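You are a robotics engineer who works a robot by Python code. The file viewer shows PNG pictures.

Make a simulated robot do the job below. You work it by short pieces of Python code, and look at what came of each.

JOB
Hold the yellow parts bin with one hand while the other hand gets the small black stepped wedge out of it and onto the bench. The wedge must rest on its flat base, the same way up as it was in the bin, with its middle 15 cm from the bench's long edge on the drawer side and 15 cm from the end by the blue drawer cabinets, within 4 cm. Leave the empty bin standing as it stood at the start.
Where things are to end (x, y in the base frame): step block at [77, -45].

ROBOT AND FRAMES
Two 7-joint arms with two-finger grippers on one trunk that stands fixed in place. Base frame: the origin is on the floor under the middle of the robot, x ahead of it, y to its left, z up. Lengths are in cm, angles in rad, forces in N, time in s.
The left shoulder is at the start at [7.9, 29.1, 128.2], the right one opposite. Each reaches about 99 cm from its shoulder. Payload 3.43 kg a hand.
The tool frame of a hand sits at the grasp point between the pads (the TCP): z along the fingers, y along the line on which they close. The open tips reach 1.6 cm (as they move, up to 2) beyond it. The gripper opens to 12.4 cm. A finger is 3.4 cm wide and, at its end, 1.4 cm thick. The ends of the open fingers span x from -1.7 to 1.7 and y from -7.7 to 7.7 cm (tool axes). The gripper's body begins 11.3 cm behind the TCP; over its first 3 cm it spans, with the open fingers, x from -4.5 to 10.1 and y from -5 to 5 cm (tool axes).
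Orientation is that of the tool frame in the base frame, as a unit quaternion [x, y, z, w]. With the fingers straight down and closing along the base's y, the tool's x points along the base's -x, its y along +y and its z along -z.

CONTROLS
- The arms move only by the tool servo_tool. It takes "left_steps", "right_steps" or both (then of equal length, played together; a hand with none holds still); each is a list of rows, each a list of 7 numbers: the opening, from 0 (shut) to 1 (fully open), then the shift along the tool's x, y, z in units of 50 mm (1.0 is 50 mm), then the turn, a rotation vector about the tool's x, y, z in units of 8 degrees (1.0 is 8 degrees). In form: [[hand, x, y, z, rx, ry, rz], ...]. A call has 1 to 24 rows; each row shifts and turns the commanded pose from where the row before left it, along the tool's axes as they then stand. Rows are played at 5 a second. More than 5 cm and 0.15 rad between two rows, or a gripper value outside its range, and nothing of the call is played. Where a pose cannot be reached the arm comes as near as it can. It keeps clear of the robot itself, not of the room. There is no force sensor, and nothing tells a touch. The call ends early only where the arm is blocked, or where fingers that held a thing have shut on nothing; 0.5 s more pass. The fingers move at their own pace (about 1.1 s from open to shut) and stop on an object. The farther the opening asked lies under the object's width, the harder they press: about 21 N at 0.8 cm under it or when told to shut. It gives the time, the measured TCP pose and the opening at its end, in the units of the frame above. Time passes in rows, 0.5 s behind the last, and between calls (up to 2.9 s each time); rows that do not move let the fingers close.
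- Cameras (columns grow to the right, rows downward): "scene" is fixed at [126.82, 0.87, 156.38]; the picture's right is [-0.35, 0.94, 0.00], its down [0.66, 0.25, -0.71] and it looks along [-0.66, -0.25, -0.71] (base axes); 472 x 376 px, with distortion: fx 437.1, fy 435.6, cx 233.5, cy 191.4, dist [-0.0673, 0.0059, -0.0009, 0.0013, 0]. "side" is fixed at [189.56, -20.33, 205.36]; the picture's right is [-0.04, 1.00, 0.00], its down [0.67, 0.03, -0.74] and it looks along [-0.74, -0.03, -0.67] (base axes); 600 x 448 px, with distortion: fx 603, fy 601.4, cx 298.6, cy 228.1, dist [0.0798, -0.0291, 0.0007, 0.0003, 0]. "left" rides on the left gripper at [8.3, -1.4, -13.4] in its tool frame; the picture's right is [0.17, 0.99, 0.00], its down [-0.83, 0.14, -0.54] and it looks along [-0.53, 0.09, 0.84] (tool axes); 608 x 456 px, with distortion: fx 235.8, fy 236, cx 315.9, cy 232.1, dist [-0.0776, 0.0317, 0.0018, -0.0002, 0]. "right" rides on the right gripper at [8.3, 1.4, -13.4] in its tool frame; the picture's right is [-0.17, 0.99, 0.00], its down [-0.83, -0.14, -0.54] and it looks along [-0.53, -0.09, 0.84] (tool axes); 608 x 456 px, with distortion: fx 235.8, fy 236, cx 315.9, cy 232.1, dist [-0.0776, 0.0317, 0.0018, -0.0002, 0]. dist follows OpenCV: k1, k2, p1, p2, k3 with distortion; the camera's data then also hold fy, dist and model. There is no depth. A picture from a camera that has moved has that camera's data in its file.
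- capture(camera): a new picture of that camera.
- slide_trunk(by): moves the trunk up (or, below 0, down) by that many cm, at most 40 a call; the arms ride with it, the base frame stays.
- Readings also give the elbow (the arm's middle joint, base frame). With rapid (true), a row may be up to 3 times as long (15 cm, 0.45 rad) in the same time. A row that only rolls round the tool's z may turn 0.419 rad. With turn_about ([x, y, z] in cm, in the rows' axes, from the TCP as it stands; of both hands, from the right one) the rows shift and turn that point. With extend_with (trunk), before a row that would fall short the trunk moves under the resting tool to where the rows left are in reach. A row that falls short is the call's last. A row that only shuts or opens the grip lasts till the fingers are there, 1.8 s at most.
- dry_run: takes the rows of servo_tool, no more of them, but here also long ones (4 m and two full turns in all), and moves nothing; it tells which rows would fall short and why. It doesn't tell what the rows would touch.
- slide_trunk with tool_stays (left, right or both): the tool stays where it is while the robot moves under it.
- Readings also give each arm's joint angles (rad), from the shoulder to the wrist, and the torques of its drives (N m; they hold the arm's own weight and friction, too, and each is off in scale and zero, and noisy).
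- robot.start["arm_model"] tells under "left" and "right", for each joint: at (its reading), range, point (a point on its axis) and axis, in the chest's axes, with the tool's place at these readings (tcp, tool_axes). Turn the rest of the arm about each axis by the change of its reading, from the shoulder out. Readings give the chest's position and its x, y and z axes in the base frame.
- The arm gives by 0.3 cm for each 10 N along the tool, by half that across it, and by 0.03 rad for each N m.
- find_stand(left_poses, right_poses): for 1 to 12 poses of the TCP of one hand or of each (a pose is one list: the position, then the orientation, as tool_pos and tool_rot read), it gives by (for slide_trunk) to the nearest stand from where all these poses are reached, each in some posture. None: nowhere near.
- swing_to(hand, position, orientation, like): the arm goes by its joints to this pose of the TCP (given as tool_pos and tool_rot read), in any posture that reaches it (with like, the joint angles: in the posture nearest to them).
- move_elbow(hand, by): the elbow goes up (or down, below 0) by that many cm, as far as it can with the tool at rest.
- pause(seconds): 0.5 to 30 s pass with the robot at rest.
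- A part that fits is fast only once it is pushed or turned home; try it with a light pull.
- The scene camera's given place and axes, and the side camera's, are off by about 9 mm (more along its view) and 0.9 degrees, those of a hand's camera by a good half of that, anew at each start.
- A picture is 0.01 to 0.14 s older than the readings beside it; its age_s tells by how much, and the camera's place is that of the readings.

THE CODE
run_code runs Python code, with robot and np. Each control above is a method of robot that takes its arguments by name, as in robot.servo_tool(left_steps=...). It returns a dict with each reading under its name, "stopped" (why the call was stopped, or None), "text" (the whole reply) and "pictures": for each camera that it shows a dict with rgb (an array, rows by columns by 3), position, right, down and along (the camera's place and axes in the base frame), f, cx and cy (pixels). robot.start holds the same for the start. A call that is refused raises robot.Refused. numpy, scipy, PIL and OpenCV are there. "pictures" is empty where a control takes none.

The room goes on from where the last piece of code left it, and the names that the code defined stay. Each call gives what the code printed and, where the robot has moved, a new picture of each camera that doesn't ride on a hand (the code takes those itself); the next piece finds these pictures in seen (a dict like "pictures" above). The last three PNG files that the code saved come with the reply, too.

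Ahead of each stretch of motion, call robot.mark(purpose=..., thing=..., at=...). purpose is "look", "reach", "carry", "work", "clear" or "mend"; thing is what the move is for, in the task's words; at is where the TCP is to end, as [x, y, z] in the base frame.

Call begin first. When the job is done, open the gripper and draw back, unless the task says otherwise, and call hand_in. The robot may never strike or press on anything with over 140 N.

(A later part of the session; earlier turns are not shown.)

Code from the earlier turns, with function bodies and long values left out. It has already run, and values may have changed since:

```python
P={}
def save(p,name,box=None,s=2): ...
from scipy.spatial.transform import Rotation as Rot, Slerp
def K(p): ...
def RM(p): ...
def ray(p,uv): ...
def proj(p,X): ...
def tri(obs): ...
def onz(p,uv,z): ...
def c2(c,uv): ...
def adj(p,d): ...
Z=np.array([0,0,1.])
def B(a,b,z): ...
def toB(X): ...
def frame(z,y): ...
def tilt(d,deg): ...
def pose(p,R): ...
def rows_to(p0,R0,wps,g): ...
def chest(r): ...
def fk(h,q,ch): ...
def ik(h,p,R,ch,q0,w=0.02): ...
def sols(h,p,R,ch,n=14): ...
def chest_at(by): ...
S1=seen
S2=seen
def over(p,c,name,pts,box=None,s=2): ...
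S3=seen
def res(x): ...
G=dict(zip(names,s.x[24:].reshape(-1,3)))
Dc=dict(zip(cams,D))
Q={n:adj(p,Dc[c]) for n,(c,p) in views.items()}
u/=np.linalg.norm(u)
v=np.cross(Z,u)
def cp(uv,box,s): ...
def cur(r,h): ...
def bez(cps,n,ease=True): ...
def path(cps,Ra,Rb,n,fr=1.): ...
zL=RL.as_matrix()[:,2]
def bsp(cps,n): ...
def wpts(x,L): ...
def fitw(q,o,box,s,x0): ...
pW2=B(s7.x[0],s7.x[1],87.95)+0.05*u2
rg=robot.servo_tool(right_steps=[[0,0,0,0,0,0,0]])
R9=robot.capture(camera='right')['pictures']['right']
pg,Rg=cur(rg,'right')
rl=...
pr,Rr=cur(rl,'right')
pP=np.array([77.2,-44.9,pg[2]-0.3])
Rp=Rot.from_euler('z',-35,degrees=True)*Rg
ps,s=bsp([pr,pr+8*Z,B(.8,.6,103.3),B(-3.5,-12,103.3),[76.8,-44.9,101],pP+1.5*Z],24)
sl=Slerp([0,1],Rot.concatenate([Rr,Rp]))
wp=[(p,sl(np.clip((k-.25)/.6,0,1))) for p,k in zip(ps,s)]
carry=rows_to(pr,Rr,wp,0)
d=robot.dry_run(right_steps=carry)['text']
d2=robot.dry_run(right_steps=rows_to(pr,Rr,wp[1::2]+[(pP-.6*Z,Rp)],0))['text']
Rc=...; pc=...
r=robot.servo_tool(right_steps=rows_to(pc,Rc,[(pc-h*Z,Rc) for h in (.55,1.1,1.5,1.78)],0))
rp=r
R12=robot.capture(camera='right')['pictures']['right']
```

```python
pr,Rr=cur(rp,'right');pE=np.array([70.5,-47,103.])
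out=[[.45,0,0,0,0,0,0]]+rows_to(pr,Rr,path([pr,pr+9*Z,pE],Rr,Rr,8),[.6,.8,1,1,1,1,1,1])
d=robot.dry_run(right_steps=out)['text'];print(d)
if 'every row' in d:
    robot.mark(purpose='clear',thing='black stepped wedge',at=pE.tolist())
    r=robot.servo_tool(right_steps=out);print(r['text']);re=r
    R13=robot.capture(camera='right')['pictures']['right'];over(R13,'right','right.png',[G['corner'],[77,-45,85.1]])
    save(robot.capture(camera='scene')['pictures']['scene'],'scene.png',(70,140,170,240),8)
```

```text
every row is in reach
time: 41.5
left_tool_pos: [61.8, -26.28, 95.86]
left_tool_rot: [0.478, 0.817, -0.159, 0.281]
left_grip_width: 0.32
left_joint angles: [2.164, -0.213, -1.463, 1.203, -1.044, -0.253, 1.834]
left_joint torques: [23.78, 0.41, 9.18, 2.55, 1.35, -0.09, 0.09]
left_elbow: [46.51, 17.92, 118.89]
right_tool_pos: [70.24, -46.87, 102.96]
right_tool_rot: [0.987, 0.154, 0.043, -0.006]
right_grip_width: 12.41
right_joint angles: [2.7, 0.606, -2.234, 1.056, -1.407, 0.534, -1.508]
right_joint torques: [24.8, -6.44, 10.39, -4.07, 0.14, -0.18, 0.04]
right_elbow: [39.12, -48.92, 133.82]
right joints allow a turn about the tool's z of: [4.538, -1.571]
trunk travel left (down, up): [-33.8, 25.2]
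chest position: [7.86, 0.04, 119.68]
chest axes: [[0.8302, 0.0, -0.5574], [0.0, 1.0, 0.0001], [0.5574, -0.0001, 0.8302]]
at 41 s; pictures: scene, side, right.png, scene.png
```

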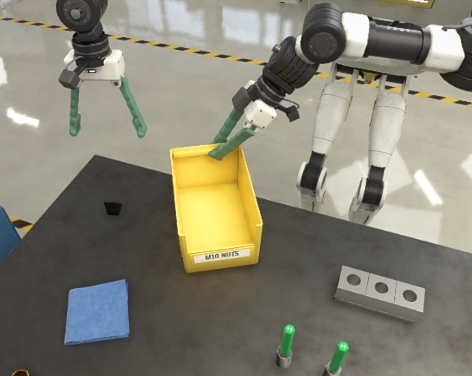

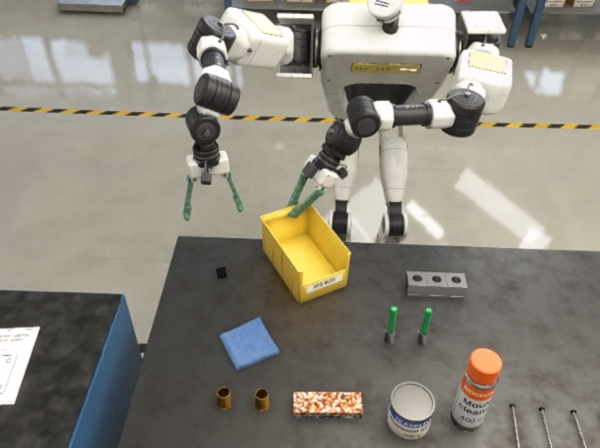

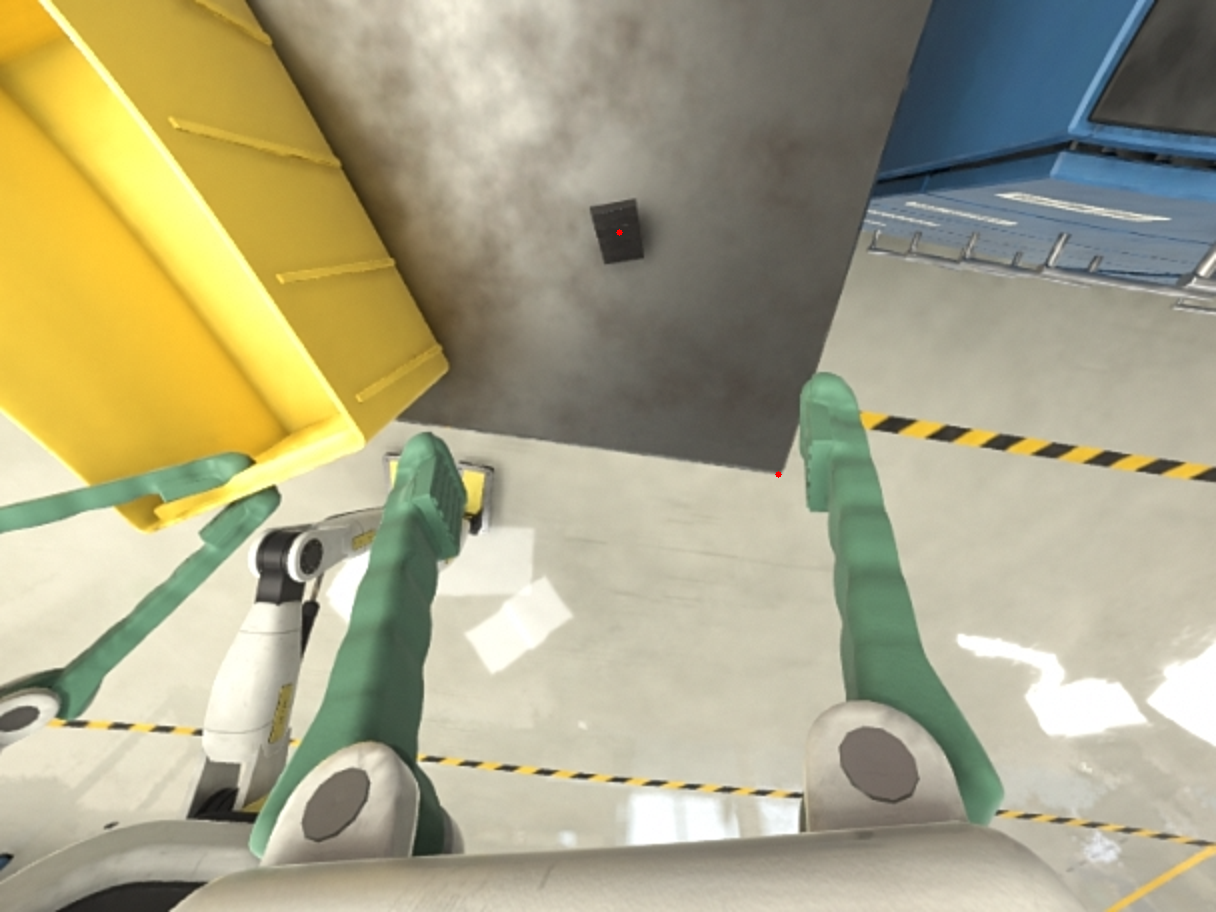

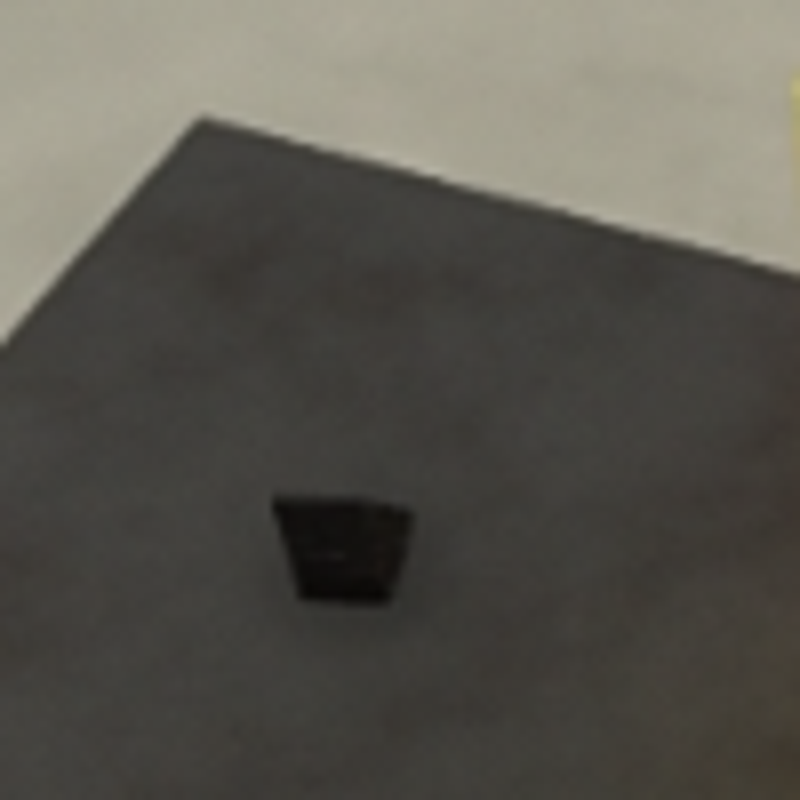

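```python
pl,Rl=cur(re,'left');pE=pl-16*zL+3*v-1*u
out=[[.4,0,0,0,0,0,0]]+rows_to(pl,Rl,path([pl,pl-9*zL,pE],Rl,Rl,8),[.6,.8,1,1,1,1,1,1])
d=robot.dry_run(left_steps=out)['text'];print(d)
if 'every row' in d:
    robot.mark(purpose='clear',thing='yellow parts bin',at=pE.tolist())
    r=robot.servo_tool(left_steps=out);print(r['text'])
    L14=robot.capture(camera='left')['pictures']['left'];over(L14,'left','left.png',[G[k] for k in 'ABCDFG'])
    R14=robot.capture(camera='right')['pictures']['right'];over(R14,'right','right.png',[G[k] for k in 'ABH']+[[77,-45,85.1]])
    sd=robot.capture(camera='side')['pictures']['side'];save(np.vstack([P['side']['rgb'][180:],sd['rgb'][180:]]),'side.png')
    q=adj(R13,Dc['right'])
    o=[((590,207),(1.55,1.23,4.3)),((636,199),(1.55,-1.23,4.3)),((604,264),(-1.55,1.23,.5)),((643,258),(-1.55,-1.23,.5))]
    sf=fitw(q,o,(0,0),2,[-7,-21,18,85.1]);c=B(sf.x[0],sf.x[1],sf.x[3]);print(c,sf.x[2],sf.fun,c-onz(q,(781/2-.5,472/2-.5),85.1))
```

```text
every row is in reach
time: 44.2
left_tool_pos: [54.68, -15.64, 108.29]
left_tool_rot: [0.476, 0.818, -0.158, 0.282]
left_grip_width: 12.41
left_joint angles: [2.412, 0.065, -1.361, 1.744, -1.234, -0.131, 2.239]
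left_joint torques: [21.78, 2.97, 9.65, 0.04, 0.97, -0.35, -0.12]
left_elbow: [46.64, 28.42, 128.81]
right_tool_pos: [70.26, -46.85, 102.91]
right_tool_rot: [0.987, 0.154, 0.042, -0.006]
right_grip_width: 12.41
right_joint angles: [2.693, 0.606, -2.227, 1.049, -1.414, 0.531, -1.515]
right_joint torques: [25.28, -6.02, 10.98, -3.75, 0.24, -0.33, 0.1]
right_elbow: [38.84, -48.87, 133.94]
left joints allow a turn about the tool's z of: [5.411, -0.698]
trunk travel left (down, up): [-33.8, 25.2]
chest position: [7.87, 0.05, 119.69]
chest axes: [[0.8302, 0.0001, -0.5574], [-0.0001, 1.0, 0.0], [0.5574, 0.0, 0.8302]]
[ 76.93 -45.09  85.11] 16.597523591804283 [-0.16  0.    0.    0.35  0.07 -0.27  0.11 -0.16  0.06] [14.61 14.6   0.01]
at 44 s; pictures: scene, side, left.png, right.png, side.png
```

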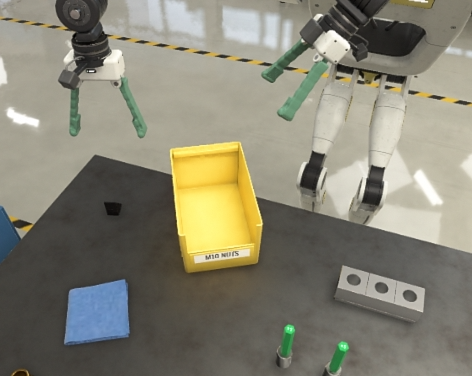

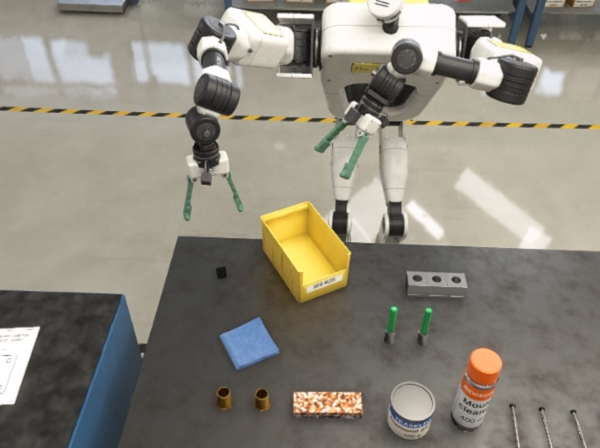

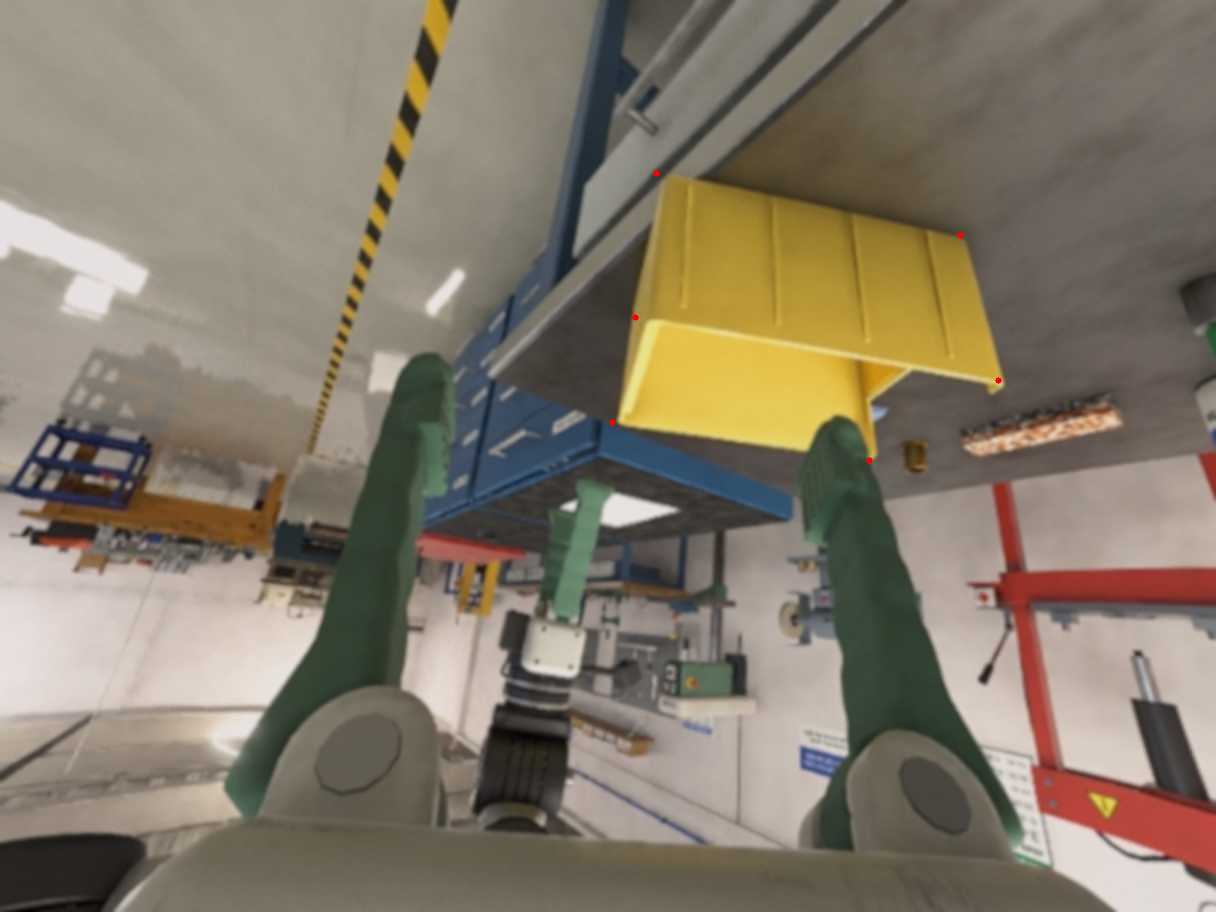

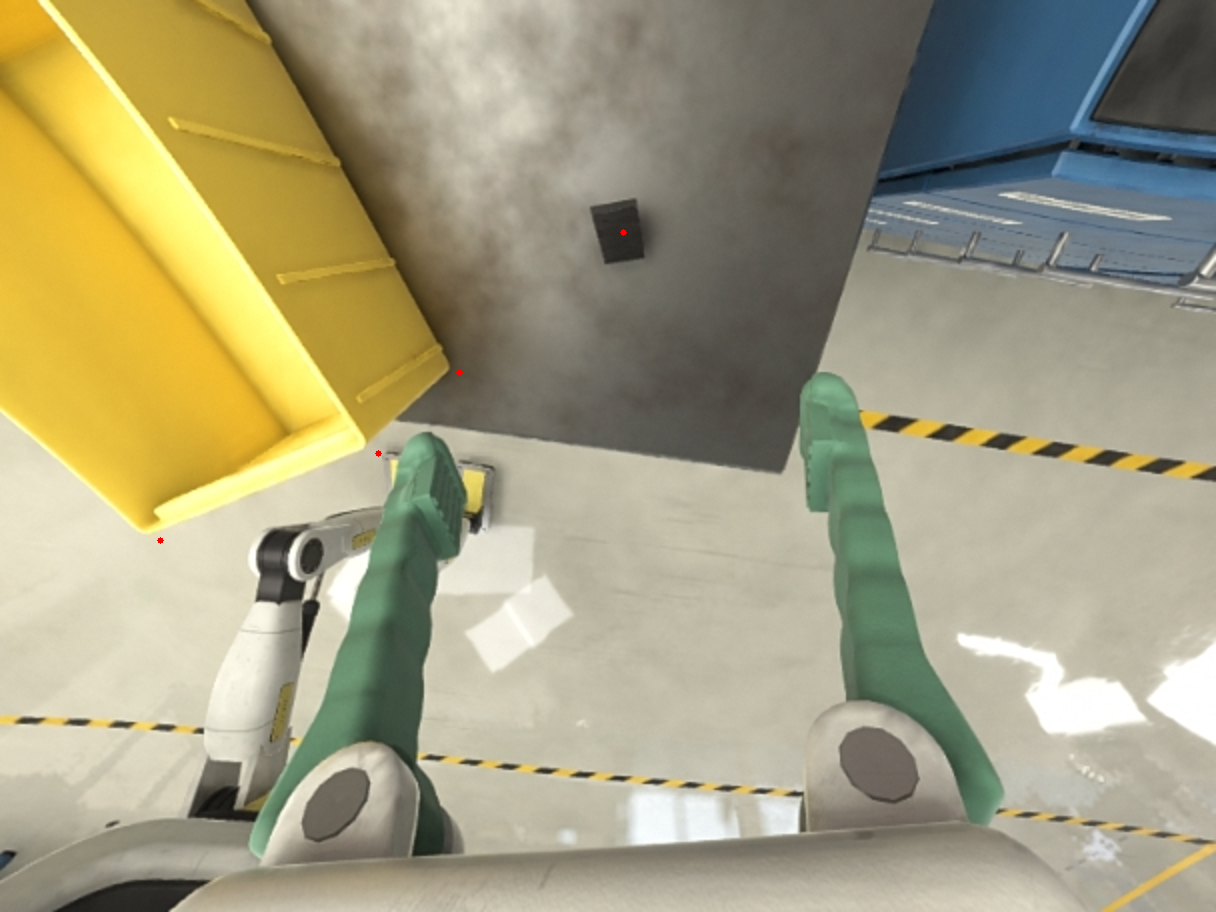

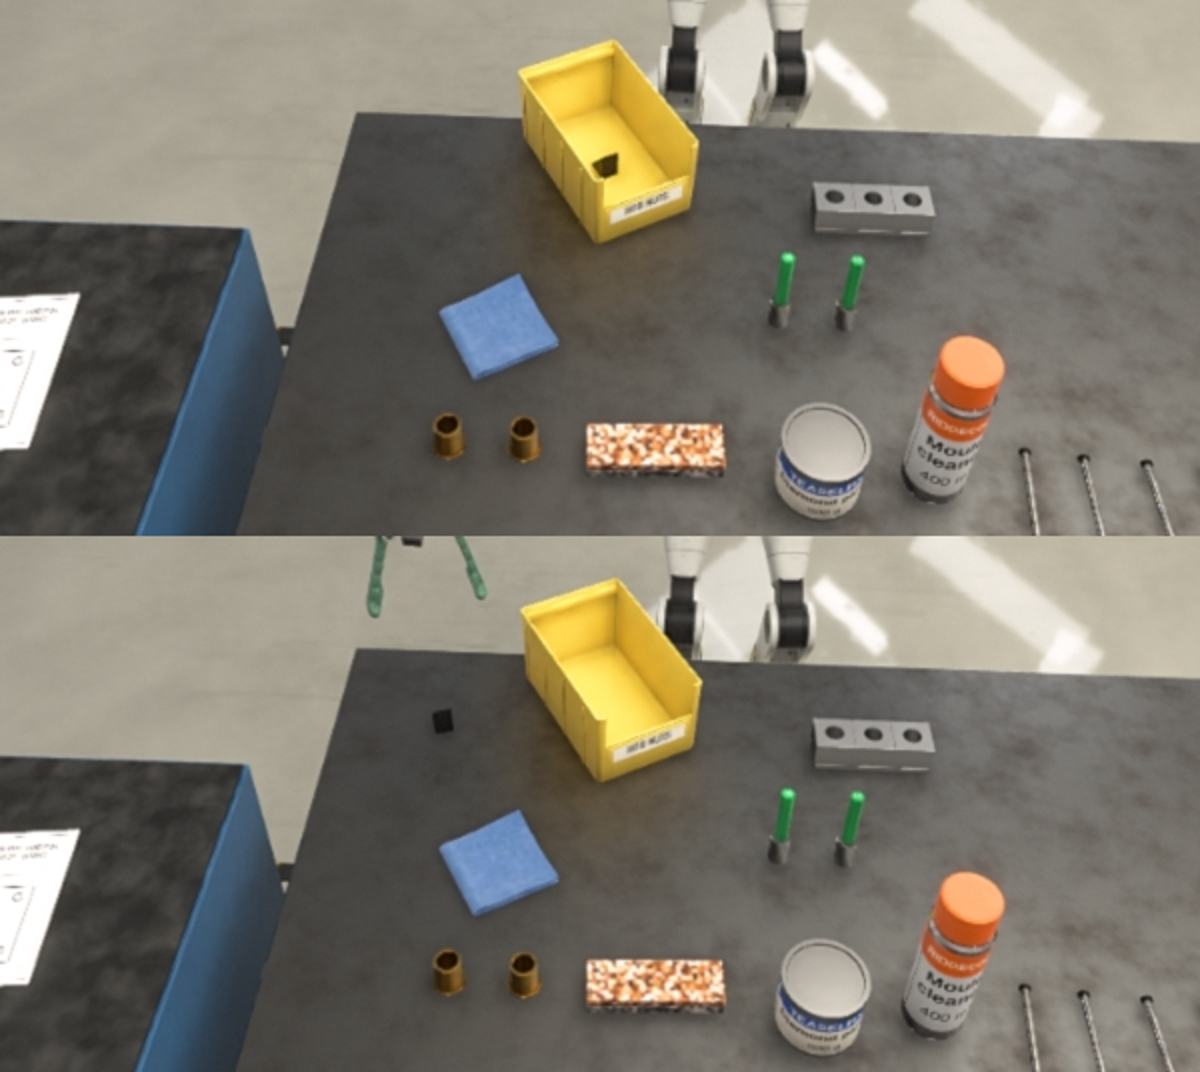

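```python
for nm,p in [('0',P['side']),('9',S1['side']),('18',S2['side']),('19',S3['side']),('44',sd)]:
    a=p['rgb'][340:385,455:510].astype(int);m=(a[...,0]>170)&(a[...,0]-a[...,2]>90);yy,xx=np.nonzero(m)
    print(nm,xx.mean()+455,yy.mean()+340,onz(Q['side'],(xx.mean()+455,yy.mean()+340),103))
```

```text
0 484.14600840336135 365.5840336134454 [115.85  14.98 103.  ]
9 484.1533613445378 365.60084033613447 [115.85  14.98 103.  ]
18 484.13655462184875 365.5924369747899 [115.85  14.98 103.  ]
19 484.17932489451476 365.63502109704643 [115.86  14.98 103.  ]
44 484.1311647429171 365.6348373557188 [115.86  14.97 103.  ]
at 44 s; pictures: none, as the robot has not moved
```

Request:
hand_in()

```text
Handed in.
```

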